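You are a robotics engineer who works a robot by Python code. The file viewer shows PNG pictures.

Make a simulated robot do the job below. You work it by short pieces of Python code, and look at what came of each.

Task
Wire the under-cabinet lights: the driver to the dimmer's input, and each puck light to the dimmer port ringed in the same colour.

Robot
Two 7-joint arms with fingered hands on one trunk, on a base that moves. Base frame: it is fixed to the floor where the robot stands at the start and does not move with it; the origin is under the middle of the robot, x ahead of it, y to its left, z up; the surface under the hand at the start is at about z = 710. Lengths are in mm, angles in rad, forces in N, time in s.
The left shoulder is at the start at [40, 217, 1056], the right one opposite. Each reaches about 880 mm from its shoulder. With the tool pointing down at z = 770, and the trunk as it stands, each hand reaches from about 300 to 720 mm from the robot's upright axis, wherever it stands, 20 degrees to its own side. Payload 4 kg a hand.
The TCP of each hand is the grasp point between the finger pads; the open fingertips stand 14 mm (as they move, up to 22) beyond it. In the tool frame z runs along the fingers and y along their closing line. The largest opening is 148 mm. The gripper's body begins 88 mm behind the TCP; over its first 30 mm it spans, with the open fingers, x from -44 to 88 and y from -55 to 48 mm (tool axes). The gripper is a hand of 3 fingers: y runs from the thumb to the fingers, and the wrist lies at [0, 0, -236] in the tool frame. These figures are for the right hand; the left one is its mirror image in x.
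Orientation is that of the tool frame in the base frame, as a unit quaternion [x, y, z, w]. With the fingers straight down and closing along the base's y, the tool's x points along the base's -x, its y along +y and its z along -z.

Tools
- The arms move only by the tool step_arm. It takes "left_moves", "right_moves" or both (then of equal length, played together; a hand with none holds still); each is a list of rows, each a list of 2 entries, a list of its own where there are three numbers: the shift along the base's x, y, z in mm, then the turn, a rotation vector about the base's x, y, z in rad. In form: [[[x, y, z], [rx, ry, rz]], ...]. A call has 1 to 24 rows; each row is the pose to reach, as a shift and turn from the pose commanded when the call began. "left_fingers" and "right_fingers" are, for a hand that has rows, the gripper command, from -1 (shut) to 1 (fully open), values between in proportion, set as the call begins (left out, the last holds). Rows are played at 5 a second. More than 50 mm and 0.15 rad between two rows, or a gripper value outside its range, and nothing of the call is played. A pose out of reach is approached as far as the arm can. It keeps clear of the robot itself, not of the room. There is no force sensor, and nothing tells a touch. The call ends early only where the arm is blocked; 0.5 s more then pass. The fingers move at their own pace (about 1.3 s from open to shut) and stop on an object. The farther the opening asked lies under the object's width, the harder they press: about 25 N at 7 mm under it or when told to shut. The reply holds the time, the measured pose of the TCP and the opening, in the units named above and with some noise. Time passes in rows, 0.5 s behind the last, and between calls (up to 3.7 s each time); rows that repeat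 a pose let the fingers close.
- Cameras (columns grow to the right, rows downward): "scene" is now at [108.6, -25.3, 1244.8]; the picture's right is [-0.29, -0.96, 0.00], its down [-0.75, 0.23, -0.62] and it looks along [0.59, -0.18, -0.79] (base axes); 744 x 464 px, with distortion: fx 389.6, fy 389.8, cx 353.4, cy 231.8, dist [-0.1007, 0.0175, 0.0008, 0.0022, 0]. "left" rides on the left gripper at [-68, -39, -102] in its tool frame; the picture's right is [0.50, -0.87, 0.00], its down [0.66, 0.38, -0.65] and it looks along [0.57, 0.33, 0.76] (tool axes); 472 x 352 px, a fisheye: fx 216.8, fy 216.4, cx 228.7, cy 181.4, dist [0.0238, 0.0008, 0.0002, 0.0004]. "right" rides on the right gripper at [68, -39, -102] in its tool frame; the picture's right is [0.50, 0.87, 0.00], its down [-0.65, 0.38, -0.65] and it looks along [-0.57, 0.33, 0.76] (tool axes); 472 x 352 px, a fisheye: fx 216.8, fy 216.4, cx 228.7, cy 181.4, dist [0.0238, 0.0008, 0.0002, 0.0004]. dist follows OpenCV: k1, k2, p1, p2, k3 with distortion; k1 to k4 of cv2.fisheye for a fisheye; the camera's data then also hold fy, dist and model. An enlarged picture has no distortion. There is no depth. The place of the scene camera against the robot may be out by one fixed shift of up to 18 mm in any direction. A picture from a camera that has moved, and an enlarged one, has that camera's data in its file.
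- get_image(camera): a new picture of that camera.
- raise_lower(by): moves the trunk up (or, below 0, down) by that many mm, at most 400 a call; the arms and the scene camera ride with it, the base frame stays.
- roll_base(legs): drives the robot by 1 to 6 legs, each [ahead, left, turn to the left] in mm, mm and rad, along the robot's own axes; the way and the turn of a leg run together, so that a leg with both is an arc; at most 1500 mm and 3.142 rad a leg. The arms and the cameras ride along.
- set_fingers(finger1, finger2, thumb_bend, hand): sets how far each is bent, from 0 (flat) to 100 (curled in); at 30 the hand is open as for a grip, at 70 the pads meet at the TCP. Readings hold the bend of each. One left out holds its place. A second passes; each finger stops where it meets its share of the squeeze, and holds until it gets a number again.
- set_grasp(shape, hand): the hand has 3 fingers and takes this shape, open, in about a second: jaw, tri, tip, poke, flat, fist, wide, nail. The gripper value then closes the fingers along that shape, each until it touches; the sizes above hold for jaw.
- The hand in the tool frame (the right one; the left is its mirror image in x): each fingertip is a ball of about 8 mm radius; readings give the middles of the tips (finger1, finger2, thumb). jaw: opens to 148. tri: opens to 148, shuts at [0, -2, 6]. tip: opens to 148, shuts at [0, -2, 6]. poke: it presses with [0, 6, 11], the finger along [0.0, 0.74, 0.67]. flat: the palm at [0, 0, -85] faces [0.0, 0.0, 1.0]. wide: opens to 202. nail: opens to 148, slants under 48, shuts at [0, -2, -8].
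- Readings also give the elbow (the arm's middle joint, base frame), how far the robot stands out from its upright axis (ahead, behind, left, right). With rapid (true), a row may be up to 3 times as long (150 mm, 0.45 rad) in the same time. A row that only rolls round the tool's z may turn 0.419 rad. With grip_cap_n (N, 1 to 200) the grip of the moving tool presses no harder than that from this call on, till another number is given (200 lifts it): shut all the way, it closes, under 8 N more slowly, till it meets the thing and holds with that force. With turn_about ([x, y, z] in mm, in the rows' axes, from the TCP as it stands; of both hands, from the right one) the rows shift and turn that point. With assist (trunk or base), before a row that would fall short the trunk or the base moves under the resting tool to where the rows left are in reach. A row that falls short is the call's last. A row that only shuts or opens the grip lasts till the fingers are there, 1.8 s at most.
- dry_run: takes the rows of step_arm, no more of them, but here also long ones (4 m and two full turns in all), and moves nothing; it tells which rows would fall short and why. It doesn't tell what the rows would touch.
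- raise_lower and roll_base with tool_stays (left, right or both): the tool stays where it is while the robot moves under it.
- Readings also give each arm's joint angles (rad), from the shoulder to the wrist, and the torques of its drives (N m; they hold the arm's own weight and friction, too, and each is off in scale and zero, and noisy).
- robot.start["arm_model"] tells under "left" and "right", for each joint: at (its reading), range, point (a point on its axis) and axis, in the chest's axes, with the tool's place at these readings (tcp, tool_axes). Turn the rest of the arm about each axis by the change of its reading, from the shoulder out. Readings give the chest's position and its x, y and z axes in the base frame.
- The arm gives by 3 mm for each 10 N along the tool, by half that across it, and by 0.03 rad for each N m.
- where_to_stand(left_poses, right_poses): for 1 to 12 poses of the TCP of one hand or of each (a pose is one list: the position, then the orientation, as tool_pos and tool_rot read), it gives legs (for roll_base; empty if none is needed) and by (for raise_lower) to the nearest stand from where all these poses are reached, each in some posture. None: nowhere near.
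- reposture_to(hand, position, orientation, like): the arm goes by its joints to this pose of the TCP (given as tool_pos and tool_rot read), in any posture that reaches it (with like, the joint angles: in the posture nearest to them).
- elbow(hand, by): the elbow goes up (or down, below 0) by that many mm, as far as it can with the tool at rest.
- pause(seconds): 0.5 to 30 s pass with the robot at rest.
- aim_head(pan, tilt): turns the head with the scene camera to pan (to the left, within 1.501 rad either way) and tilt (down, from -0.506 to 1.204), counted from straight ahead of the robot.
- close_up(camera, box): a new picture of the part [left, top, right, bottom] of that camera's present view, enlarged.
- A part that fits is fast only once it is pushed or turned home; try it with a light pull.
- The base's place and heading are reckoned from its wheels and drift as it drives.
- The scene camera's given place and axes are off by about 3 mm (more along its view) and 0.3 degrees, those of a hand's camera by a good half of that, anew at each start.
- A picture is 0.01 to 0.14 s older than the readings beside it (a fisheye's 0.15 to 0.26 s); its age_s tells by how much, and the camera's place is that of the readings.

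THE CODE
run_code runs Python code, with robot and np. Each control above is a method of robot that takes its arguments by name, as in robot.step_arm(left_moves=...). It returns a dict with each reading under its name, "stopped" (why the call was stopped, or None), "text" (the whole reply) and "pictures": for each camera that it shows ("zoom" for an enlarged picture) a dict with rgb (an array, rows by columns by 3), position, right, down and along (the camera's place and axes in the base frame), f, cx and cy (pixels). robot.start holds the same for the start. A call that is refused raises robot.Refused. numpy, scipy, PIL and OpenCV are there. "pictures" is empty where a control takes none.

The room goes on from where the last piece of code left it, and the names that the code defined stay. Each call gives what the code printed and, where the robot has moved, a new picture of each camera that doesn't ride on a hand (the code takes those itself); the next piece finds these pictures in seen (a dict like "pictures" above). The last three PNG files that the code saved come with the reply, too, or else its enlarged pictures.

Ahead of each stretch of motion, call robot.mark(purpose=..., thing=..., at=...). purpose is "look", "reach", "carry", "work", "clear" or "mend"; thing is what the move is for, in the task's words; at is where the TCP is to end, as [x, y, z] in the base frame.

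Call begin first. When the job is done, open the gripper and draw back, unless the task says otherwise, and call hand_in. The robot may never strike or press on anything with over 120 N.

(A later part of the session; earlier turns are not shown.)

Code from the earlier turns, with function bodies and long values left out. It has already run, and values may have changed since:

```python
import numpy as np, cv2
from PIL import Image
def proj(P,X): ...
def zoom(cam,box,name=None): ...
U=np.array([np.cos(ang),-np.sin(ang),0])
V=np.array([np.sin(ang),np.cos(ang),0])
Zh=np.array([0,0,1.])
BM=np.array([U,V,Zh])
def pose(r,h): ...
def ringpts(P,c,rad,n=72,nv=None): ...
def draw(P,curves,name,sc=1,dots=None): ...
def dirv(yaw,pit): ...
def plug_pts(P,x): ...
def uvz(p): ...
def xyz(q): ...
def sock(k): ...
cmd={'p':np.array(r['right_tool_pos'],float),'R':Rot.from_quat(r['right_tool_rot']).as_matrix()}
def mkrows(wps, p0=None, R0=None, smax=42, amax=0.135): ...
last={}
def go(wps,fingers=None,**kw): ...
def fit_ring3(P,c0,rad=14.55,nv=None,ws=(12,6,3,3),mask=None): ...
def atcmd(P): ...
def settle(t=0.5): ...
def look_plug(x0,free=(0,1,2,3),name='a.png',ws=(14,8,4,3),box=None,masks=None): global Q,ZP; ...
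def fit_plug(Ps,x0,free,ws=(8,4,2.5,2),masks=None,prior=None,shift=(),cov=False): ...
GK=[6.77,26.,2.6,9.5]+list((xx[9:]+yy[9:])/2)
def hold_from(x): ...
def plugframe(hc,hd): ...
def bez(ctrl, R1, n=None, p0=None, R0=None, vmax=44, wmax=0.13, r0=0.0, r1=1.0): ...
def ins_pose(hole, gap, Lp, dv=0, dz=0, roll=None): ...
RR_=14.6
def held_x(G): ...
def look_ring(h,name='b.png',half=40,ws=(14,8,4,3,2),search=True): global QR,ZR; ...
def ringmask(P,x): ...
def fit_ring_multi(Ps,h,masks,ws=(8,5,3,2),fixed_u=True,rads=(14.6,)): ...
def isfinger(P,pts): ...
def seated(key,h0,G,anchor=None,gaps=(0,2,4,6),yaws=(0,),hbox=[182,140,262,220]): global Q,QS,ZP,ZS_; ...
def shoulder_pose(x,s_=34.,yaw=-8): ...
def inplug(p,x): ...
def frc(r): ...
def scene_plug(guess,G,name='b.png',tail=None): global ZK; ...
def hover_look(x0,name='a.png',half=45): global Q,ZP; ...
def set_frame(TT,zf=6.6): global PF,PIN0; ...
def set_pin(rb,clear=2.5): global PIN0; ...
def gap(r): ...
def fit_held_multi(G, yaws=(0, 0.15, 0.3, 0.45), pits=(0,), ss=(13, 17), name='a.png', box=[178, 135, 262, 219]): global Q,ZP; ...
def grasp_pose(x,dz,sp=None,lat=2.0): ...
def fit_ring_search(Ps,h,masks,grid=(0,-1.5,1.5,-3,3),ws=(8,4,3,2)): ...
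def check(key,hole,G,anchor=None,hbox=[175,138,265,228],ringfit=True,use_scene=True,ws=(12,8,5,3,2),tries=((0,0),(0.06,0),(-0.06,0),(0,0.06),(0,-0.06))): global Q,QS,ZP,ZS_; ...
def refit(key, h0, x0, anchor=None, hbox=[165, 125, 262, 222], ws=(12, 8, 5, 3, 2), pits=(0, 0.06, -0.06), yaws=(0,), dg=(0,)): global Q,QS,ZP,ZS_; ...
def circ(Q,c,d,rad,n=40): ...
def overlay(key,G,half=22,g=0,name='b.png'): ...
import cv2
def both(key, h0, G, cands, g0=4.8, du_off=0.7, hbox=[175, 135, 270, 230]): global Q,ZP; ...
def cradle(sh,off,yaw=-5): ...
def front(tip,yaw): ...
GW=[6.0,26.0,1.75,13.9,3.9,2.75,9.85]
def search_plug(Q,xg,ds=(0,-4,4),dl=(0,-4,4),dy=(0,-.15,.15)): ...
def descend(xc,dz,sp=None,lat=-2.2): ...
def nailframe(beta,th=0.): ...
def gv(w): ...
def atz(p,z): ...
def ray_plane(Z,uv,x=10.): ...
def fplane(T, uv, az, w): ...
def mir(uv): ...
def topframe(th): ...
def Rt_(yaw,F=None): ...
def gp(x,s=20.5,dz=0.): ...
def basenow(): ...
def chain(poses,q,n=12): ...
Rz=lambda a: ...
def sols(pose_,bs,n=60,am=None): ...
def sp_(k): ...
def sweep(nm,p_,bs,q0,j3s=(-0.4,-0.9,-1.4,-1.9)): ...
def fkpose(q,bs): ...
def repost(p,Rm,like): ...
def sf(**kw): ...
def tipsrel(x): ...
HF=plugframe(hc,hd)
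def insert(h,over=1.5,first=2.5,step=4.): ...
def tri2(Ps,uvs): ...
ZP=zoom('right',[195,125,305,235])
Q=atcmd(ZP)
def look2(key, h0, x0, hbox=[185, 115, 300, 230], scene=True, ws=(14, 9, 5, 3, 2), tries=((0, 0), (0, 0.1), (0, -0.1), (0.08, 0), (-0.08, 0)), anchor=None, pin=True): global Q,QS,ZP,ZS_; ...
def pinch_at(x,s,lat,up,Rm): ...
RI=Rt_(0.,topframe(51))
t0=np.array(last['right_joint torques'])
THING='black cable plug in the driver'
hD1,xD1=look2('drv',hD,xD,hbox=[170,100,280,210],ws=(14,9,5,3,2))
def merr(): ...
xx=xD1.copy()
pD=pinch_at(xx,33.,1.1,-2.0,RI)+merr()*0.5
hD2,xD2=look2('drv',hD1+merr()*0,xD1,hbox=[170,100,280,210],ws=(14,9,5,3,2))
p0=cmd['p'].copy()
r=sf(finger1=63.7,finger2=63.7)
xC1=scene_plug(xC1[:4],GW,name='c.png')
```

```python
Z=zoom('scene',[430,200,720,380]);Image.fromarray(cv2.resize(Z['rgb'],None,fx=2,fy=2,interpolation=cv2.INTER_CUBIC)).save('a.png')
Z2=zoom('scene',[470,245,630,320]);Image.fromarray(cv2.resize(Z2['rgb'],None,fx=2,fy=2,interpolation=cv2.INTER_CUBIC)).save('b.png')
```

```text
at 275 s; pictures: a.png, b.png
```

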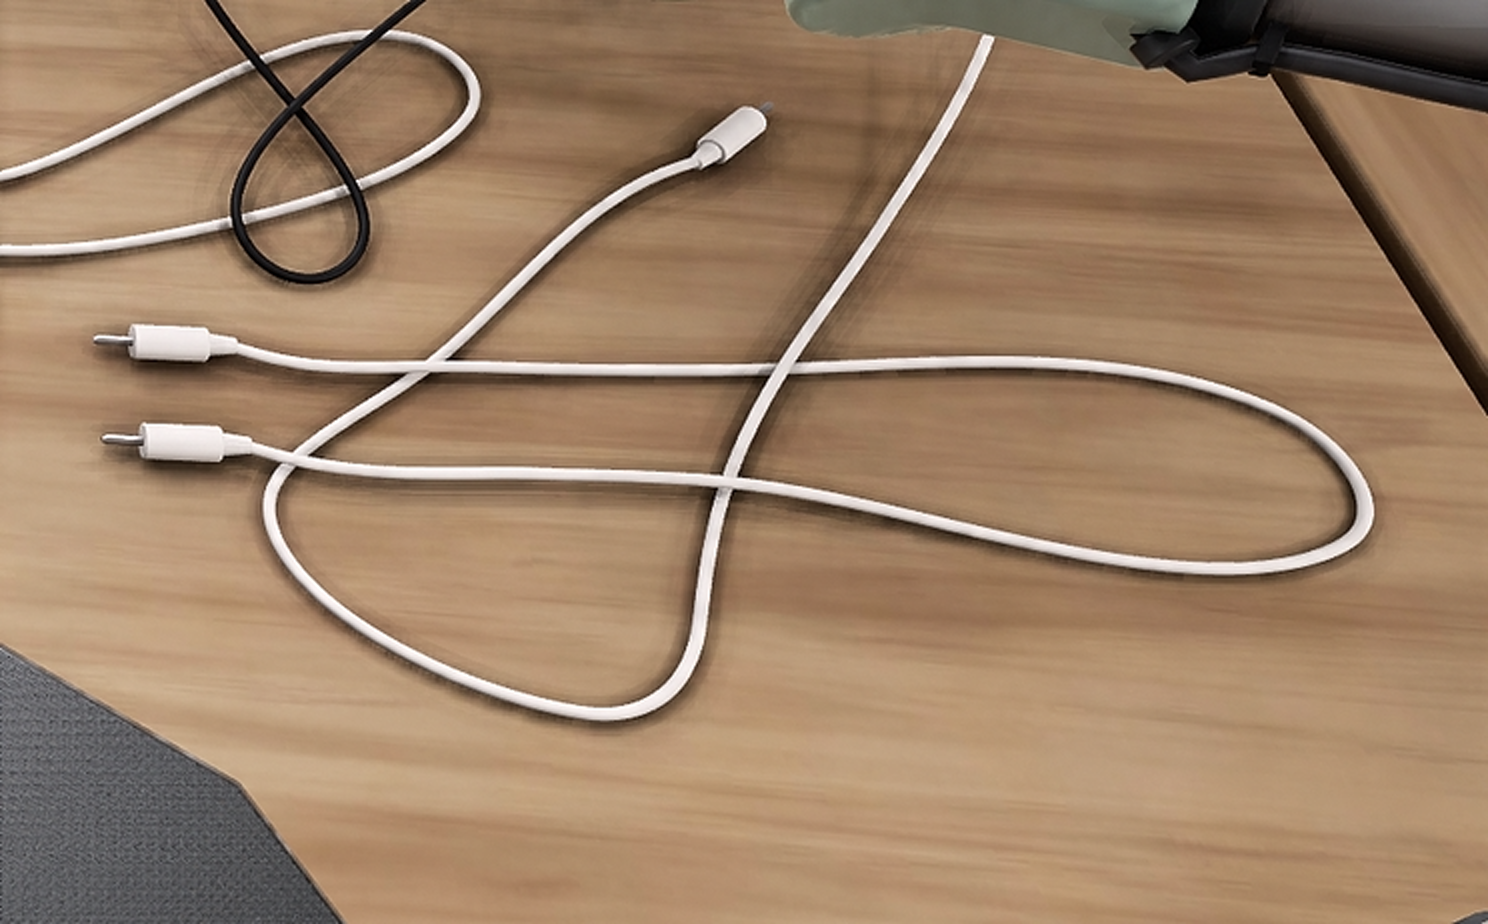

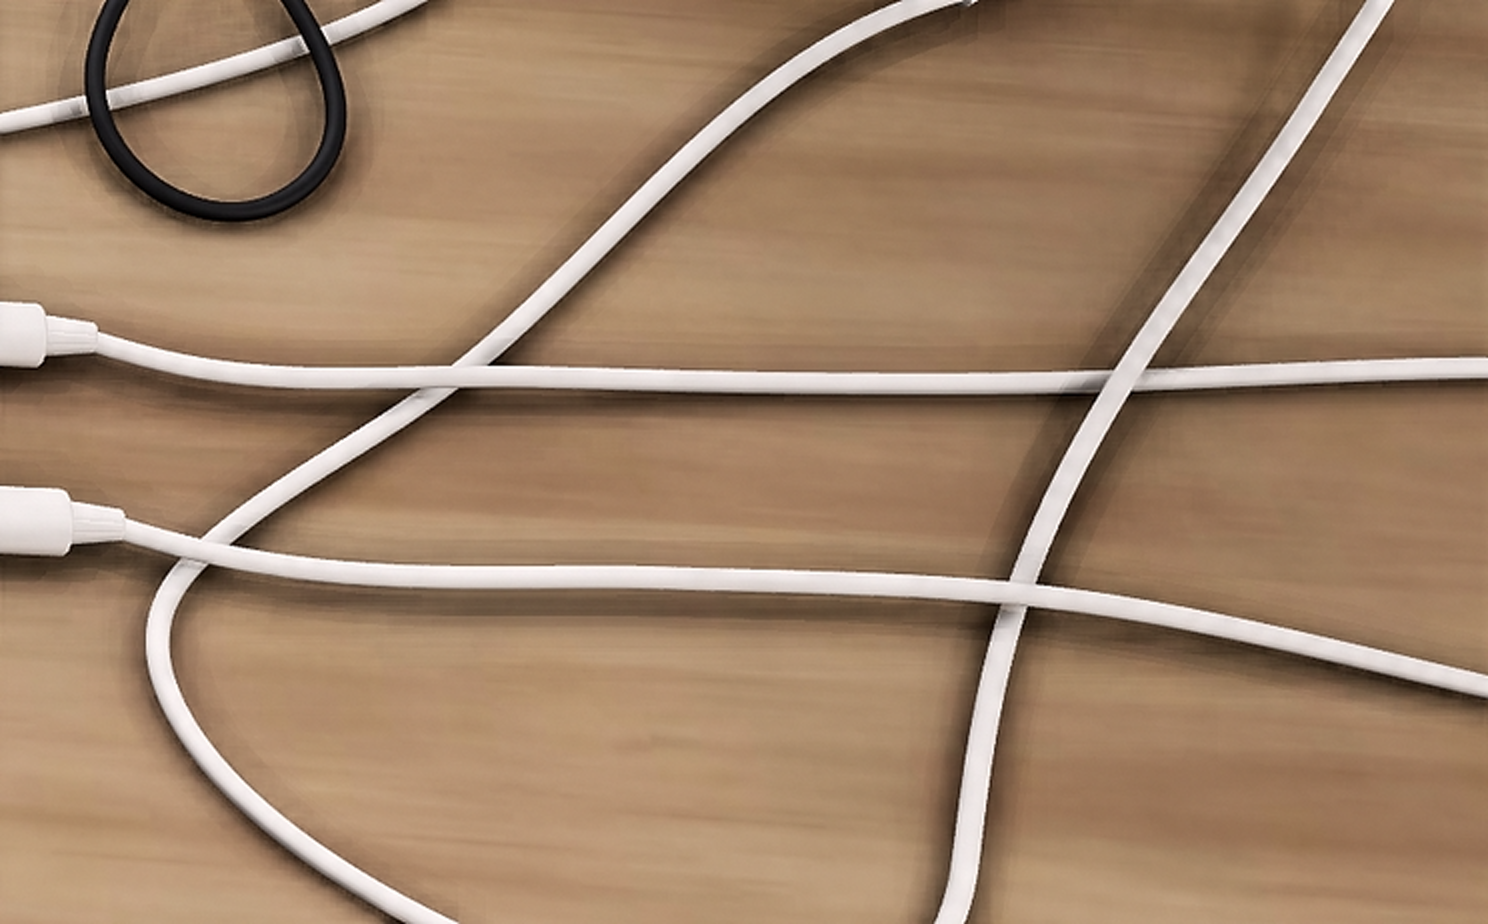

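```python
PINO=np.array([0,9.6,6.1])
def open_at(x,up,s=19.5,lat=0.7,F=None):
    Rm=Rt_(x[3],F);d=dirv(x[3],0);l=np.cross(Zh,d)
    return xyz(x[:3])-d*s+l*lat+Zh*up-Rm@PINO,Rm
def reach_ok(wps):
    t=robot.dry_run(right_moves=mkrows(wps))['text'];assert 'every row' in t,t
def table_look(x0,name='a.png'):
    global ZP,Q
    ZP=zoom('right',[185,110,295,220]);Q=atcmd(ZP);x0=x0.copy();x0[4]=0
    x,e,n=search_plug(Q,x0,ds=(0,-3,3),dl=(0,-3,3),dy=(0,-.1,.1))
    x,e,n=fit_plug([Q],x,[0,1,2,3],ws=(8,5,3,2));print('plug',x[:4],'change',(x-x0)[:4],e,n);tipsrel(x)
    draw(ZP,[plug_pts(Q,x)],name,2,dots=fit_plug.edges);return x
THING='white cable plug for the dimmer\'s blue port'
xg=xC1.copy();xg[:3]+=[-1.2,-0.3,-1.3]
ph,Rg=open_at(xg,9)
robot.mark(purpose='reach',thing=THING,at=[float(v) for v in open_at(xg,-4.5)[0]])
p0=cmd['p'].copy()
wps=bez([p0+Zh*45-U*12,p0+Zh*55-U*70,ph+Zh*60,ph],Rg,r0=0.15,r1=0.9)
for w in wps: print(uvz(w[0]).round())
reach_ok(wps+[open_at(xg,-5)])
r=go(wps);r=settle()
xd=table_look(xg)
```

```text
[ 673. -131.  774.]
[ 666. -131.  788.]
[ 651. -134.  800.]
[ 633. -139.  806.]
[ 615. -148.  806.]
[ 599. -158.  801.]
[ 586. -169.  791.]
[ 577. -179.  776.]
[ 572. -186.  759.]
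[ 570. -188.  745.]
[ 570. -189.  739.]
t 277.3 stopped None | tcp uvz [ 571.35 -190.08  738.9 ] meas-cmd [ 1.48 -1.41 -0.25] rot err mrad [ 4.17  1.   -1.17]
  bend [63.0, 63.0, 38.0] w 69.9 tips [[17.3, 9.2, 6.1], [-18.0, 10.2, 6.4], [-0.2, -73.0, 5.4]]
  q [0.724, 1.262, -1.145, 2.122, 1.223, -2.251, -0.262] tq [13.48, 6.69, 5.24, 1.06, -0.46, -0.56, 0.11] elbow [ 331.04 -302.55  965.6 ] chest z 1058.7
t 277.8 stopped None | tcp uvz [ 571.33 -190.3   738.8 ] meas-cmd [ 1.46 -1.63 -0.35] rot err mrad [4.69 0.15 1.44]
  bend [63.0, 63.0, 38.0] w 69.9 tips [[17.3, 9.2, 6.1], [-18.0, 10.2, 6.4], [-0.2, -73.0, 5.4]]
  q [0.724, 1.264, -1.145, 2.122, 1.223, -2.25, -0.264] tq [13.89, 7.0, 5.62, 2.25, -0.4, -0.63, 0.13] elbow [ 331.04 -302.55  965.6 ] chest z 1058.7
plug [ 579.44 -201.    719.32   -0.85] change [-1.62  1.53  0.42 -0.  ] 0.37 78
  f1 [-17.01 -16.4    8.89]
  f2 [-17.46  18.9    7.93]
  th [36.38  1.13 71.38]
at 278 s; pictures: scene, a.png
```

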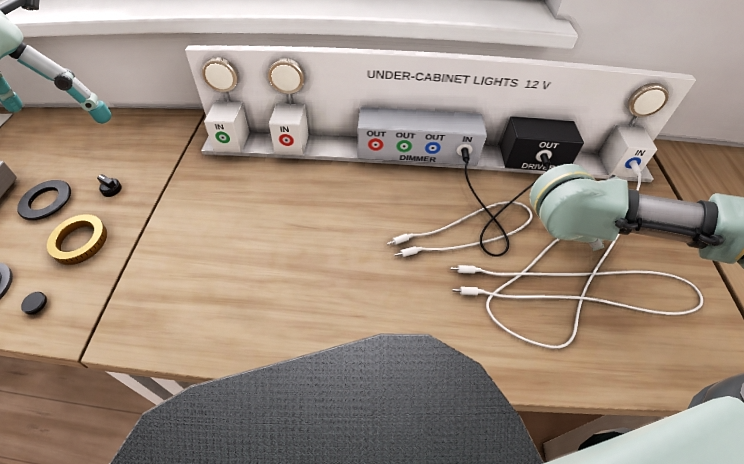

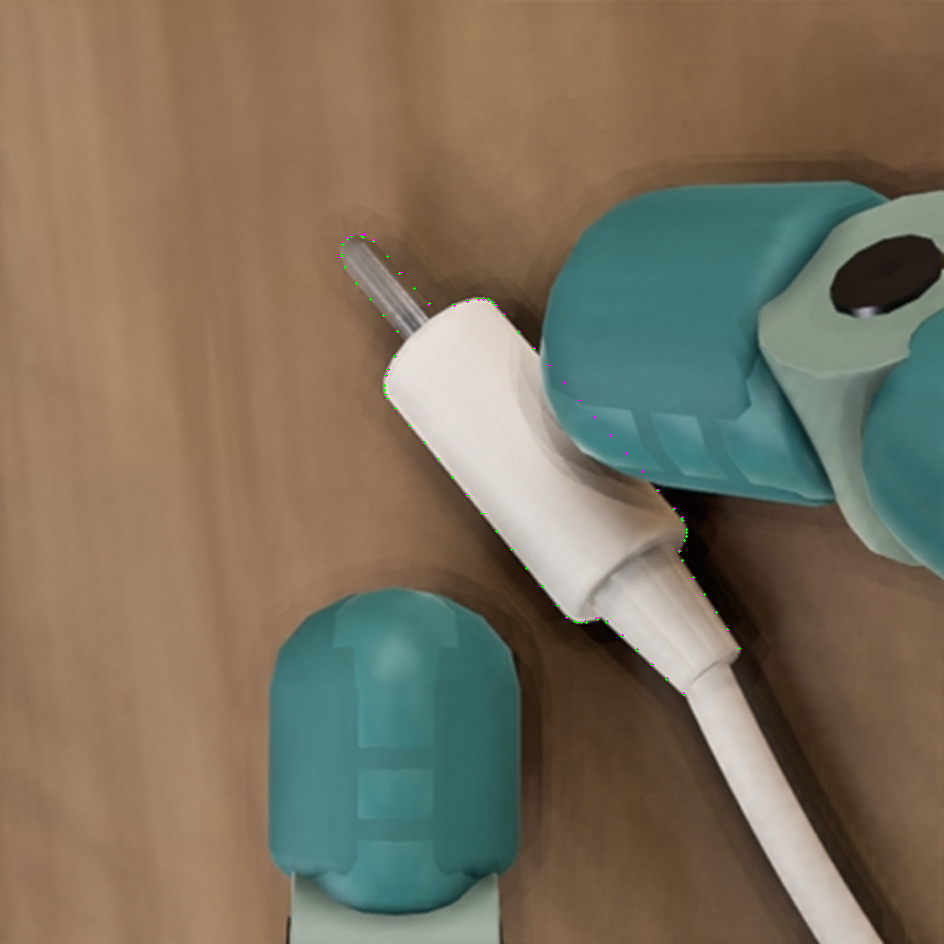

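```python
def pinch_table(xd,up=-5.1,s=19.5):
    global t0
    t0=np.array(last['right_joint torques'])
    p1,R1=open_at(xd,3.5,s);p2,R2=open_at(xd,up,s)
    r=go([(p1,R1,8),(p2,R2,4.5)]);print('F',frc(r))
    r=sf(finger1=70,finger2=70);print('F',frc(r))
    x=xd.copy();x[:3]=uvz(xyz(xd[:3])-merr()+dirv(xd[3],0)*3)
    x=look_plug(x,ws=(20,14,8,4,2));tipsrel(x);return x
xg2=pinch_table(xd)
```

```text
t 279.1 stopped None | tcp uvz [ 569.29 -187.35  728.8 ] meas-cmd [ 1.03 -0.22  3.34] rot err mrad [-0.43 -5.12  2.97]
  bend [64.0, 64.0, 38.0] w 68.6 tips [[18.0, 8.5, 5.7], [-18.8, 9.6, 5.2], [-0.2, -73.0, 5.4]]
  q [0.703, 1.246, -1.157, 2.108, 1.19, -2.241, -0.251] tq [10.44, 5.44, 3.4, 1.41, 0.48, 1.01, 0.07] elbow [ 332.64 -296.85  957.6 ] chest z 1059.3
F [  5.78  -0.46 -12.61]
t 280.3 stopped None | tcp uvz [ 569.2  -185.23  727.6 ] meas-cmd [0.94 1.9  2.14] rot err mrad [ 3.38 -2.78  2.94]
  bend [67.0, 67.0, 38.0] w 62.9 tips [[9.6, 3.4, 8.4], [-11.4, 3.9, 8.2], [-0.2, -73.0, 5.4]]
  q [0.703, 1.244, -1.157, 2.108, 1.189, -2.241, -0.25] tq [10.78, 6.94, 4.15, 1.04, 0.17, 0.24, 0.15] elbow [ 333.34 -299.15  956.5 ] chest z 1059.2
F [ 3.93 -2.28 -8.68]
plug [ 584.91 -207.01  714.36   -0.88    0.  ] [0.45, 58] rel [28.13 -0.24  2.02]
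  f1 [-21.56  -9.67   3.02]
  f2 [-22.62  11.31   2.78]
  th [26.01  1.45 62.65]
at 280 s; pictures: scene, a.png
```

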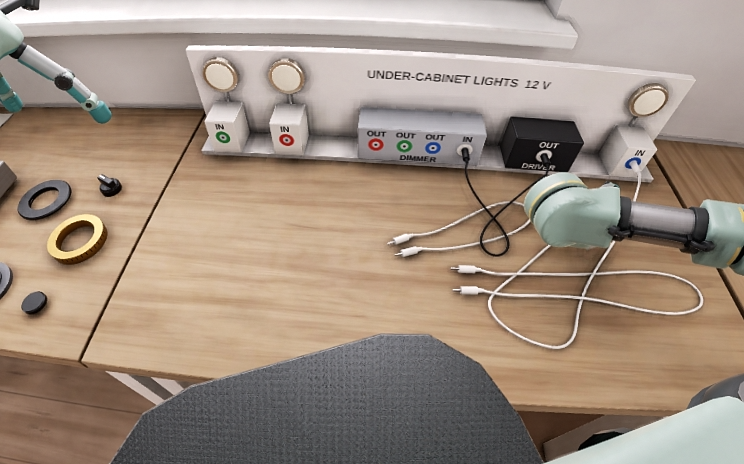

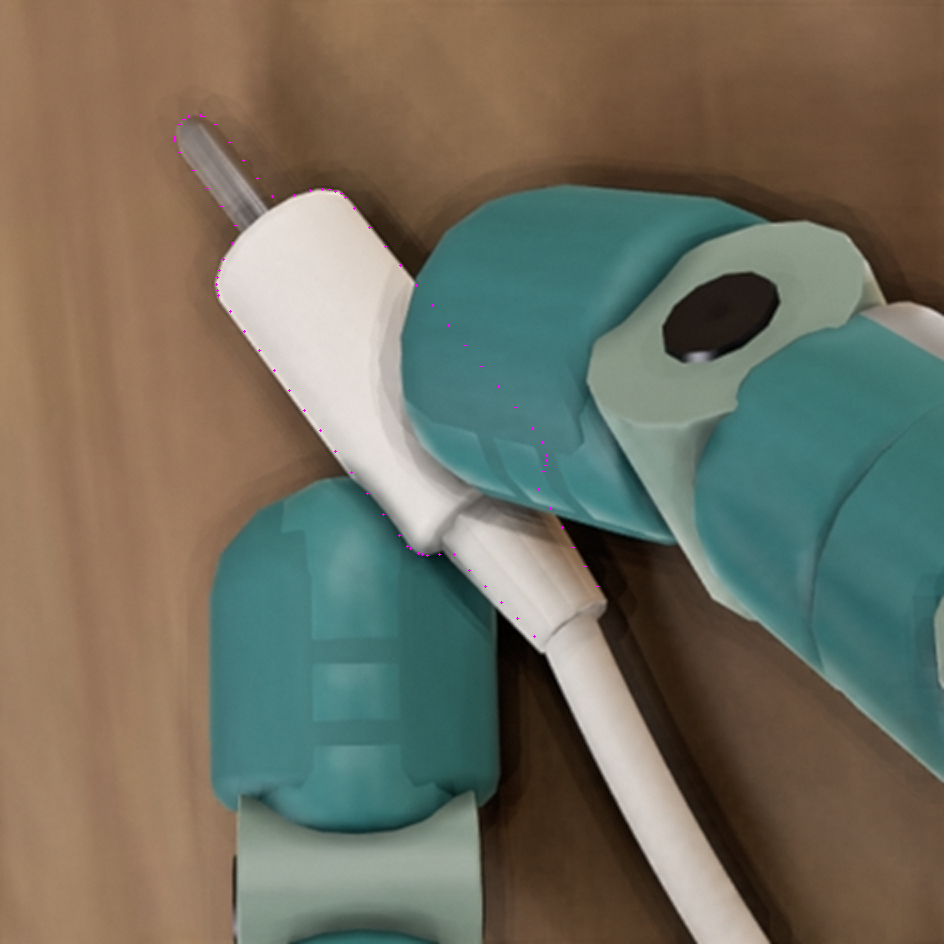

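```python
hc,hd=hold_from(xg2)
robot.mark(purpose='carry',thing=THING,at=[float(v) for v in gp(np.r_[uvz(sock('blue')-U*18),0])[0]])
def lift():
    p0=cmd['p'].copy()
    r=go([(p0+Zh*4,cmd['R']),(p0+Zh*12,cmd['R']),(p0+Zh*28,cmd['R'])]);r=settle()
    x=look_plug(held_x(GW),free=(0,1,2,3,4),ws=(20,14,8,5,3,2));tipsrel(x);print(hold_from(x));return x
xi=lift()
```

```text
t 281.5 stopped None | tcp uvz [ 567.8  -186.33  753.6 ] meas-cmd [-0.46  0.8   0.14] rot err mrad [3.31 2.41 2.93]
  bend [66.0, 66.0, 38.0] w 67.0 tips [[11.1, 7.5, 9.1], [-9.5, 8.1, 9.1], [-0.2, -73.0, 5.4]]
  q [0.744, 1.271, -1.129, 2.157, 1.29, -2.314, -0.232] tq [14.32, 7.33, 5.28, 2.06, -0.42, -0.83, 0.32] elbow [ 332.04 -302.37  969.3 ] chest z 1057.3
t 282.0 stopped None | tcp uvz [ 567.71 -186.36  754.  ] meas-cmd [-0.55  0.76  0.54] rot err mrad [3.31 2.41 2.93]
  bend [66.0, 66.0, 38.0] w 67.1 tips [[11.1, 7.5, 9.1], [-9.8, 8.6, 8.3], [-0.2, -73.0, 5.4]]
  q [0.744, 1.272, -1.129, 2.157, 1.292, -2.316, -0.23] tq [14.04, 6.66, 5.74, 1.34, -0.47, -0.71, 0.16] elbow [ 331.69 -300.68  970.9 ] chest z 1057.3
plug [ 587.95 -206.81  731.18   -0.98    0.08] [0.47, 44] rel [28.28 -5.7  15.62]
  f1 [-22.99 -16.18  12.63]
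  f2 [-26.98   4.38  12.65]
  th [30.3   1.41 71.55]
(array([-1.89, -1.4 , 35.59]), array([ 0.13, -0.71,  0.69]))
at 282 s; pictures: scene, a.png
```

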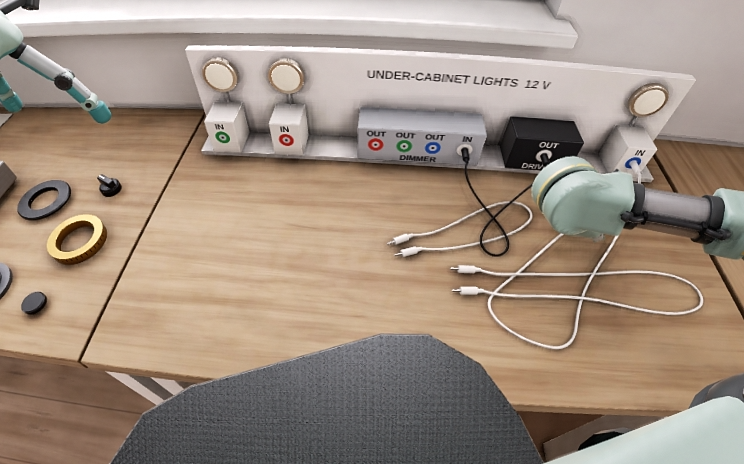

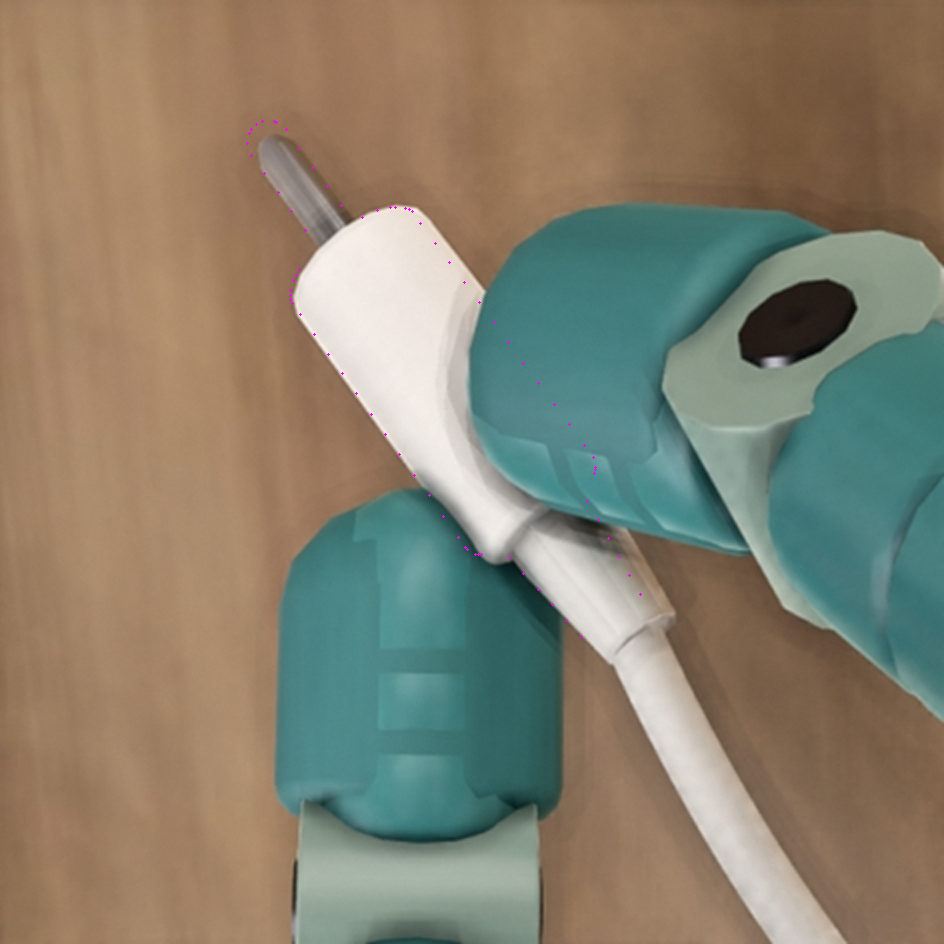

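```python
def tipmid(): t=np.array(last['right_fingertips']);return (t[0]+t[1])/2
def held_fit(box=[185,110,295,220],name='a.png'):
    global ZP,Q,hc,hd,HF
    ZP=zoom('right',box);Q=atcmd(ZP);m=tipmid();res_=[]
    for s,up,dp in ((21.5,1.5,0),(21.5,3.5,0),(21.5,-.5,0),(19,1.5,0),(24,1.5,0),(21.5,1.5,-.1),(21.5,1.5,.1)):
        F=topframe(49-np.degrees(dp));d=cmd['R']@F[:,0]
        f=cmd['p']+cmd['R']@(m+F@np.array([s,-1.1,-up]));x0=np.r_[uvz(f),np.arctan2(d@V,d@U),np.arcsin(d[2]),GW]
        try: x,e,n=fit_plug([Q],x0,[0,1,2,3,4],ws=(16,10,6,3,2),prior=lambda y:[1.5*(inplug(m,y)[1]-1.1)])
        except Exception: continue
        res_.append((n/(e+0.3),x,e,n,fit_plug.edges))
    res_.sort(key=lambda a:-a[0])
    for a in res_[:3]: print('  cand',round(a[0]),'mid',inplug(m,a[1]),'dir',hold_from(a[1])[1]@topframe(49),a[2:4])
    x=res_[0][1];draw(ZP,[plug_pts(Q,x)],name,2,dots=res_[0][4]);hc,hd=hold_from(x);HF=plugframe(hc,hd);print(hc,hd);return x
xi=held_fit()
```

```text
cand 100 mid [-20.57   2.15   0.96] dir [ 0.99  0.01 -0.1 ] (0.28, 58)
  cand 97 mid [-20.51   2.22   0.85] dir [ 0.99  0.02 -0.11] (0.3, 58)
  cand 94 mid [-20.57   2.21   0.88] dir [ 0.99  0.02 -0.11] (0.32, 58)
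[ 2.52 -2.97 26.12] [-0.01 -0.57  0.82]
at 282 s; pictures: a.png
```

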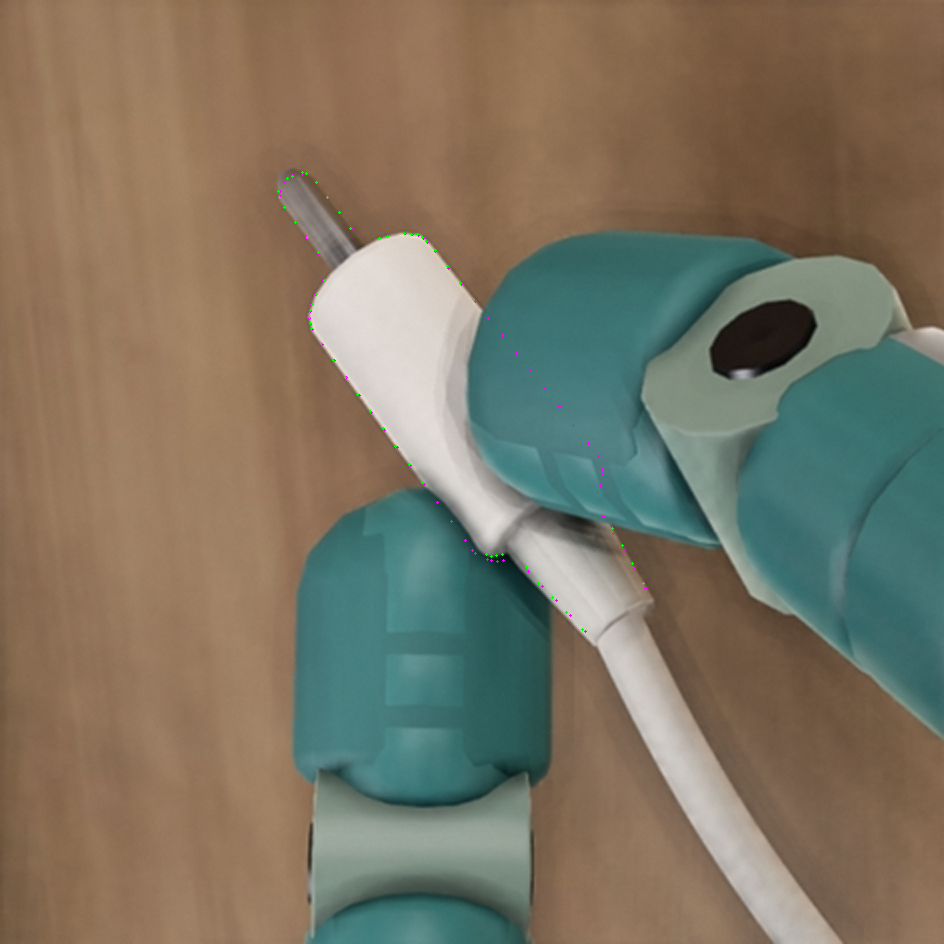

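```python
hole=sock('blue')+np.array([-1.5,-1.2,-0.8])@BM
p1,R1=ins_pose(hole,16,GW[3])
p0=cmd['p'].copy()
wps=bez([p0+Zh*110+U*15,xyz([610,-40,900]),p1-U*30+Zh*90,p1-U*22+Zh*8,p1],R1,r1=0.7)
for w in wps: print(uvz(w[0]).round())
reach_ok(wps+[ins_pose(hole,-20,GW[3])])
r=go(wps);r=settle()
xi2=held_fit();h1=look_ring(hole)
```

```text
[ 570. -186.  765.]
[ 575. -179.  793.]
[ 582. -157.  822.]
[ 589. -126.  843.]
[596. -91. 856.]
[603. -55. 861.]
[609. -18. 860.]
[615.  18. 851.]
[622.  51. 834.]
[631.  76. 808.]
[641.  85. 784.]
[649.  85. 777.]
t 285.2 stopped None | tcp uvz [647.76  85.89 777.4 ] meas-cmd [-1.28  0.65  0.06] rot err mrad [-1.   -0.85 -0.68]
  bend [66.0, 66.0, 38.0] w 67.1 tips [[11.1, 7.5, 9.1], [-9.8, 8.6, 8.3], [-0.2, -73.0, 5.4]]
  q [0.899, 0.869, -1.18, 2.094, 0.789, -1.908, -1.056] tq [20.13, 3.74, 5.92, 2.76, -0.54, -0.28, 0.15] elbow [ 404.23 -189.13  905.  ] chest z 1057.0
t 285.7 stopped None | tcp uvz [647.77  85.57 777.4 ] meas-cmd [-1.26  0.34  0.06] rot err mrad [-1.   -0.85 -0.68]
  bend [66.0, 66.0, 38.0] w 67.1 tips [[11.1, 7.5, 9.1], [-9.8, 8.6, 8.3], [-0.2, -73.0, 5.4]]
  q [0.899, 0.871, -1.18, 2.094, 0.789, -1.908, -1.056] tq [20.45, 3.63, 5.75, 2.89, -0.44, -0.37, 0.12] elbow [ 404.23 -189.13  905.  ] chest z 1057.0
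  cand 95 mid [-20.92   1.33   2.39] dir [ 1.   -0.01 -0.06] (0.29, 56)
  cand 93 mid [-20.92   1.33   2.4 ] dir [ 1.   -0.01 -0.06] (0.3, 56)
  cand 85 mid [-21.75  -1.6    6.7 ] dir [ 0.99 -0.11  0.08] (0.35, 55)
[ 2.2  -2.76 26.75] [ 0.01 -0.61  0.79]
ring [701.04  81.78 763.89] change [-0.96 -0.62 -0.91] (0.14, 70)
at 286 s; pictures: scene, a.png, b.png
```

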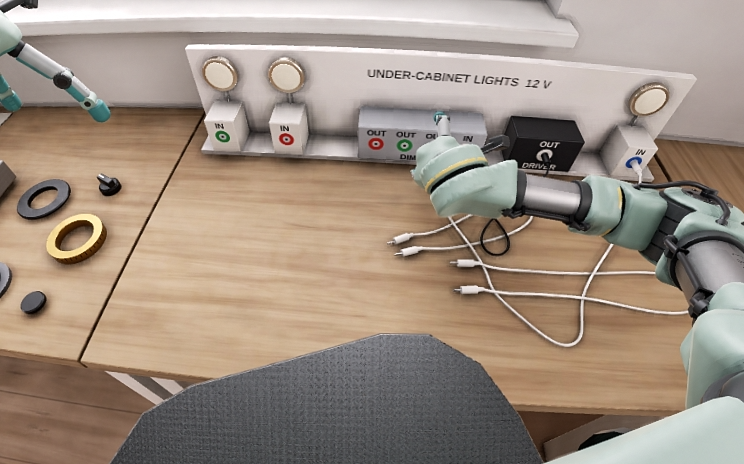

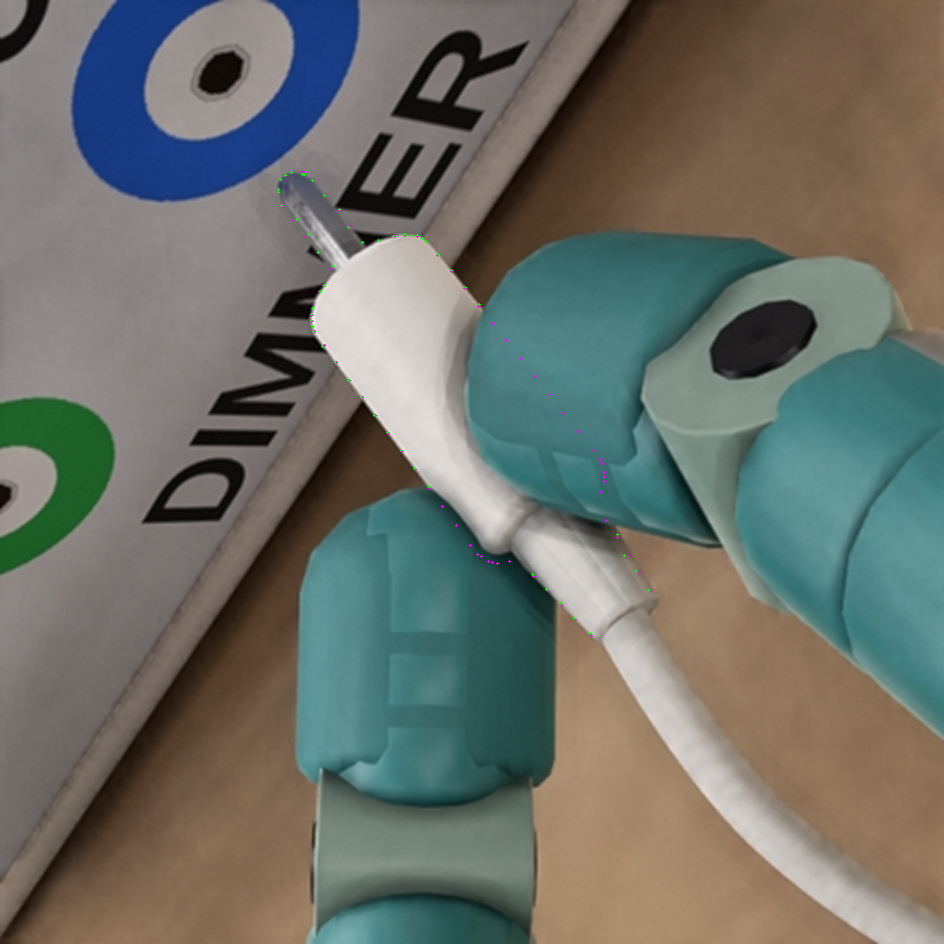

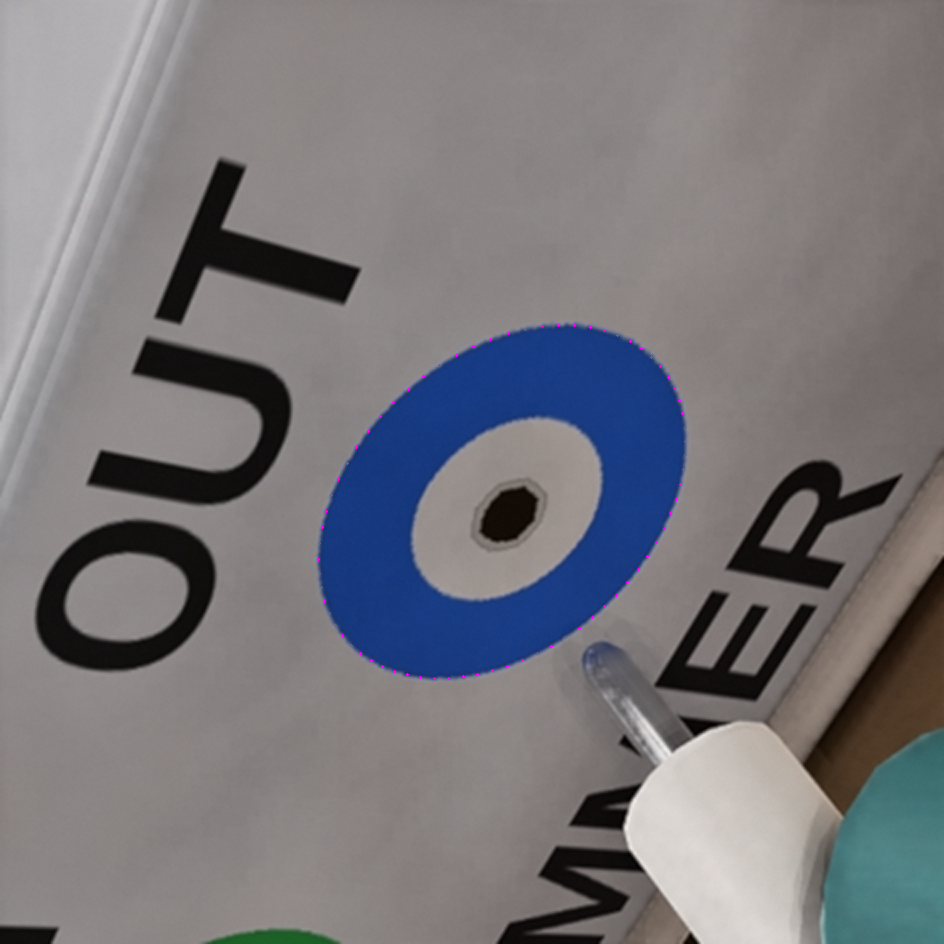

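```python
def near(h,gap=3.):
    p1,R1=ins_pose(h,gap,GW[3])
    r=go([(cmd['p']+(p1-cmd['p'])*.65,R1),(p1,R1)]);r=settle()
    return aim(h)
def aim(h):
    x=held_fit(box=[175,100,290,215])
    hq,*e=fit_ring_multi([Q],h,[ringmask(Q,x)],ws=(24,16,10,5,3,2));mk=ringmask(Q,x)
    h2,e3,n3=fit_ring3(Q,hq,RR_,ws=(6,4,3,2),mask=lambda p:mk(p)&~isfinger(Q,p));print('ring',(h2-h)@BM.T,e3,n3)
    print('TIP-HOLE',(xyz(x[:3])+dirv(*x[3:5])*GW[3]-h2)@BM.T,'yaw,pitch',np.degrees(x[3:5]))
    ax=np.array([proj(Q,h2-U*k) for k in range(0,60,3)])
    draw(ZP,[plug_pts(Q,x),ringpts(Q,h2,14.6)[0],ax],'a.png',2);return h2,x
h2,xj=near(h1)
```

```text
t 286.5 stopped None | tcp uvz [661.7   84.69 777.1 ] meas-cmd [ 0.5   0.94 -0.86] rot err mrad [ 2.11  2.56 -0.8 ]
  bend [66.0, 66.0, 38.0] w 67.1 tips [[11.1, 7.5, 9.1], [-9.8, 8.6, 8.3], [-0.2, -73.0, 5.4]]
  q [0.932, 0.887, -1.173, 2.049, 0.833, -1.817, -1.138] tq [21.69, 3.72, 6.43, 1.36, -0.5, -0.2, 0.16] elbow [ 407.85 -189.29  913.1 ] chest z 1057.0
t 287.1 stopped None | tcp uvz [661.96  84.57 777.4 ] meas-cmd [ 0.76  0.83 -0.56] rot err mrad [ 4.6  -0.17  1.68]
  bend [66.0, 66.0, 38.0] w 67.1 tips [[11.1, 7.5, 9.1], [-9.8, 8.6, 8.3], [-0.2, -73.0, 5.4]]
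  q [0.934, 0.887, -1.173, 2.049, 0.833, -1.815, -1.14] tq [21.05, 3.69, 5.92, 2.06, -0.55, -0.39, 0.21] elbow [ 406.94 -193.75  917.9 ] chest z 1057.0
  cand 71 mid [-20.84   2.22   0.98] dir [ 0.99  0.04 -0.15] (0.47, 55)
  cand 71 mid [-21.05   1.96   1.37] dir [ 0.99  0.03 -0.14] (0.48, 55)
  cand 65 mid [-23.94  -3.15   9.3 ] dir [ 1.   -0.08  0.04] (0.64, 61)
[ 2.02 -2.37 26.86] [-0.04 -0.54  0.84]
ring [ 0.17 -0.68 -0.22] 0.13 67
TIP-HOLE [-3.39  1.56 -1.35] yaw,pitch [ 2.93 -4.93]
at 287 s; pictures: scene, a.png
```

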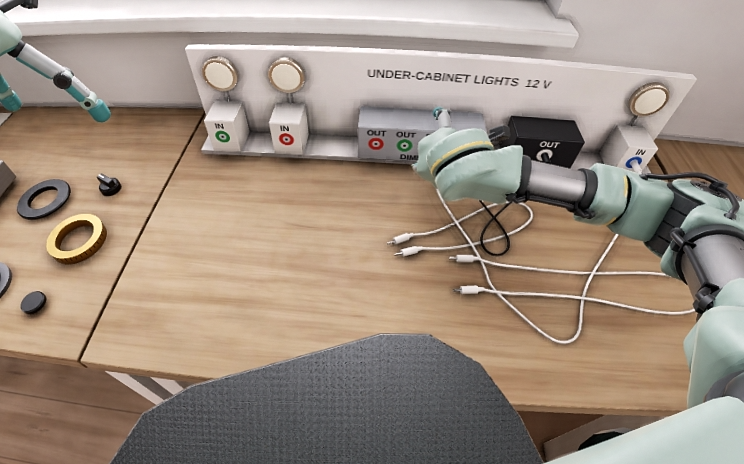

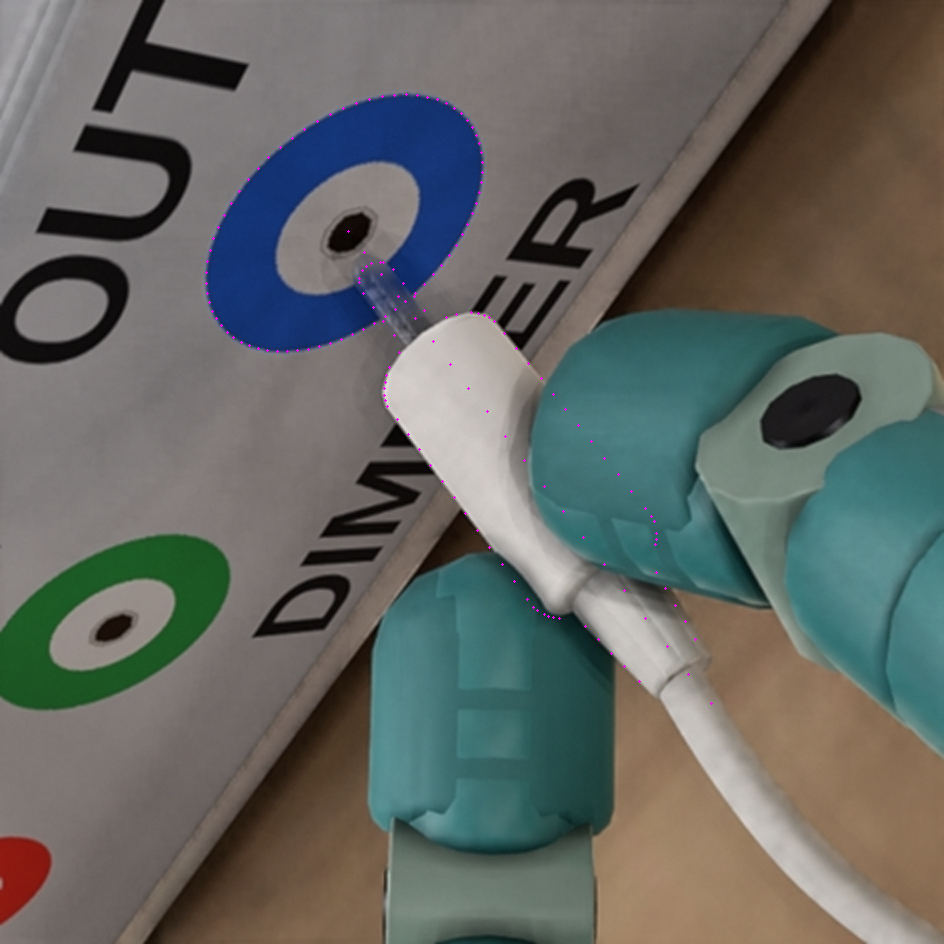

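```python
def held_fit(box=[185,110,295,220],name='a.png',start=None):
    global ZP,Q,hc,hd,HF
    ZP=zoom('right',box);Q=atcmd(ZP);m=tipmid();res_=[]
    c2=cmd['p']+cmd['R']@np.array(last['right_fingertips'][1]);u2=proj(Q,c2);r2=Q['f']*11/np.linalg.norm(c2-Q['position'])
    mask=lambda p:np.linalg.norm(p-u2)>r2
    for s,up,dp in ((21.5,1.5,0),(21.5,3.5,0),(21.5,-.5,0),(19,1.5,0),(24,1.5,0),(21.5,1.5,-.1),(21.5,1.5,.1),(None,0,0)):
        if s is None: x0=held_x(GW)
        else:
            F=topframe(49-np.degrees(dp));d=cmd['R']@F[:,0]
            f=cmd['p']+cmd['R']@(m+F@np.array([s,-1.1,-up]));x0=np.r_[uvz(f),np.arctan2(d@V,d@U),np.arcsin(d[2]),GW]
        try: x,e,n=fit_plug([Q],x0,[0,1,2,3,4],ws=(16,10,6,3,2),masks=[mask],prior=lambda y:np.r_[[0.5*(inplug(m,y)[1]-1.1)]*6,[12*hold_from(y)[1][0]]*4])
        except Exception: continue
        res_.append((n/(e+0.3),x,e,n,fit_plug.edges))
    res_.sort(key=lambda a:-a[0])
    for a in res_[:3]: c_,d_=hold_from(a[1]);print('  cand',round(a[0]),'mid',inplug(m,a[1]),'dir',d_@topframe(49),'tip',c_+d_*13.9,a[2:4])
    x=res_[0][1];draw(ZP,[plug_pts(Q,x)],name,2,dots=res_[0][4]);hc,hd=hold_from(x);HF=plugframe(hc,hd);return x
hc_a,hd_a=np.array([2.2,-2.76,26.75]),np.array([0.005,-0.605,0.796])
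hc,hd=hc_a,hd_a/np.linalg.norm(hd_a);xj=held_fit(box=[175,100,290,215])
tipd=np.linalg.norm(hc+hd*13.9-hc_a-hd_a*13.9);print(tipd)
if tipd>1.0: hc,hd=hc_a,hd_a/np.linalg.norm(hd_a)
HF=plugframe(hc,hd)
def start_in(h,depth=6.):
    global t0
    t0=np.array(last['right_joint torques'])
    pa,Ra=ins_pose(h,1.5,GW[3]);pb_,Rb=ins_pose(h,-depth,GW[3])
    robot.mark(purpose='work',thing=THING,at=[float(v) for v in pb_])
    r=go([(pa,Ra,3),(pb_,Rb,2.6)]);r=settle();print('F',frc(r))
start_in(h2)
h3,xk=look2('blue',h2,np.r_[uvz(h2-U*8.5),0,0,GW],hbox=[180,105,295,220],scene=False)
```

```text
cand 111 mid [-20.44   1.06   2.98] dir [ 1.   -0.04  0.01] tip [  3.26 -12.33  36.4 ] (0.25, 61)
  cand 106 mid [-20.29   2.14   1.22] dir [ 1.    0.01 -0.1 ] tip [  2.29 -10.85  37.25] (0.23, 56)
  cand 103 mid [-20.26   1.22   2.79] dir [ 1.   -0.05  0.01] tip [  3.44 -12.46  36.05] (0.29, 61)
2.0815591203672335
t 288.3 stopped None | tcp uvz [667.38  83.95 777.9 ] meas-cmd [-2.94  0.75  0.25] rot err mrad [ 5.5  -1.47 -2.63]
  bend [66.0, 66.0, 38.0] w 67.3 tips [[11.4, 9.4, 8.6], [-8.8, 10.1, 9.0], [-0.2, -73.0, 5.4]]
  q [0.935, 0.878, -1.175, 2.018, 0.815, -1.794, -1.15] tq [22.58, 3.48, 6.72, 1.36, -0.64, -0.35, 0.14] elbow [ 410.26 -192.09  917.1 ] chest z 1057.0
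t 289.1 stopped None | tcp uvz [667.55  83.8  778.4 ] meas-cmd [-2.78  0.6   0.75] rot err mrad [ 1.78 -2.19 -1.38]
  bend [65.0, 66.0, 38.0] w 67.4 tips [[11.4, 9.4, 8.6], [-8.8, 10.1, 9.0], [-0.2, -73.0, 5.4]]
  q [0.937, 0.88, -1.173, 2.018, 0.817, -1.794, -1.152] tq [21.87, 3.66, 6.55, 1.68, -0.71, -0.5, 0.17] elbow [ 410.26 -192.09  917.1 ] chest z 1057.0
F [ 0.89 -0.14  0.37]
ring [1.09 0.04 0.58] 0.11 57
  cand 67 TIP-HOLE [ 5.2  -0.28  0.45] FRONT-HOLE [-8.49  0.76 -1.73] yaw,pitch [-4.34  9.03] (0.37, 58)
  cand 61 TIP-HOLE [ 4.82 -0.39  0.87] FRONT-HOLE [-8.9   0.48 -1.23] yaw,pitch [-3.63  8.69] (0.44, 57)
  cand 58 TIP-HOLE [ 4.81 -0.39  0.85] FRONT-HOLE [-8.9   0.48 -1.24] yaw,pitch [-3.61  8.65] (0.49, 57)
  f1 [-20.79 -11.77   5.78]
  f2 [-22.62   8.36   5.27]
  th [35.46  3.61 65.23]
at 289 s; pictures: scene, a.png
```

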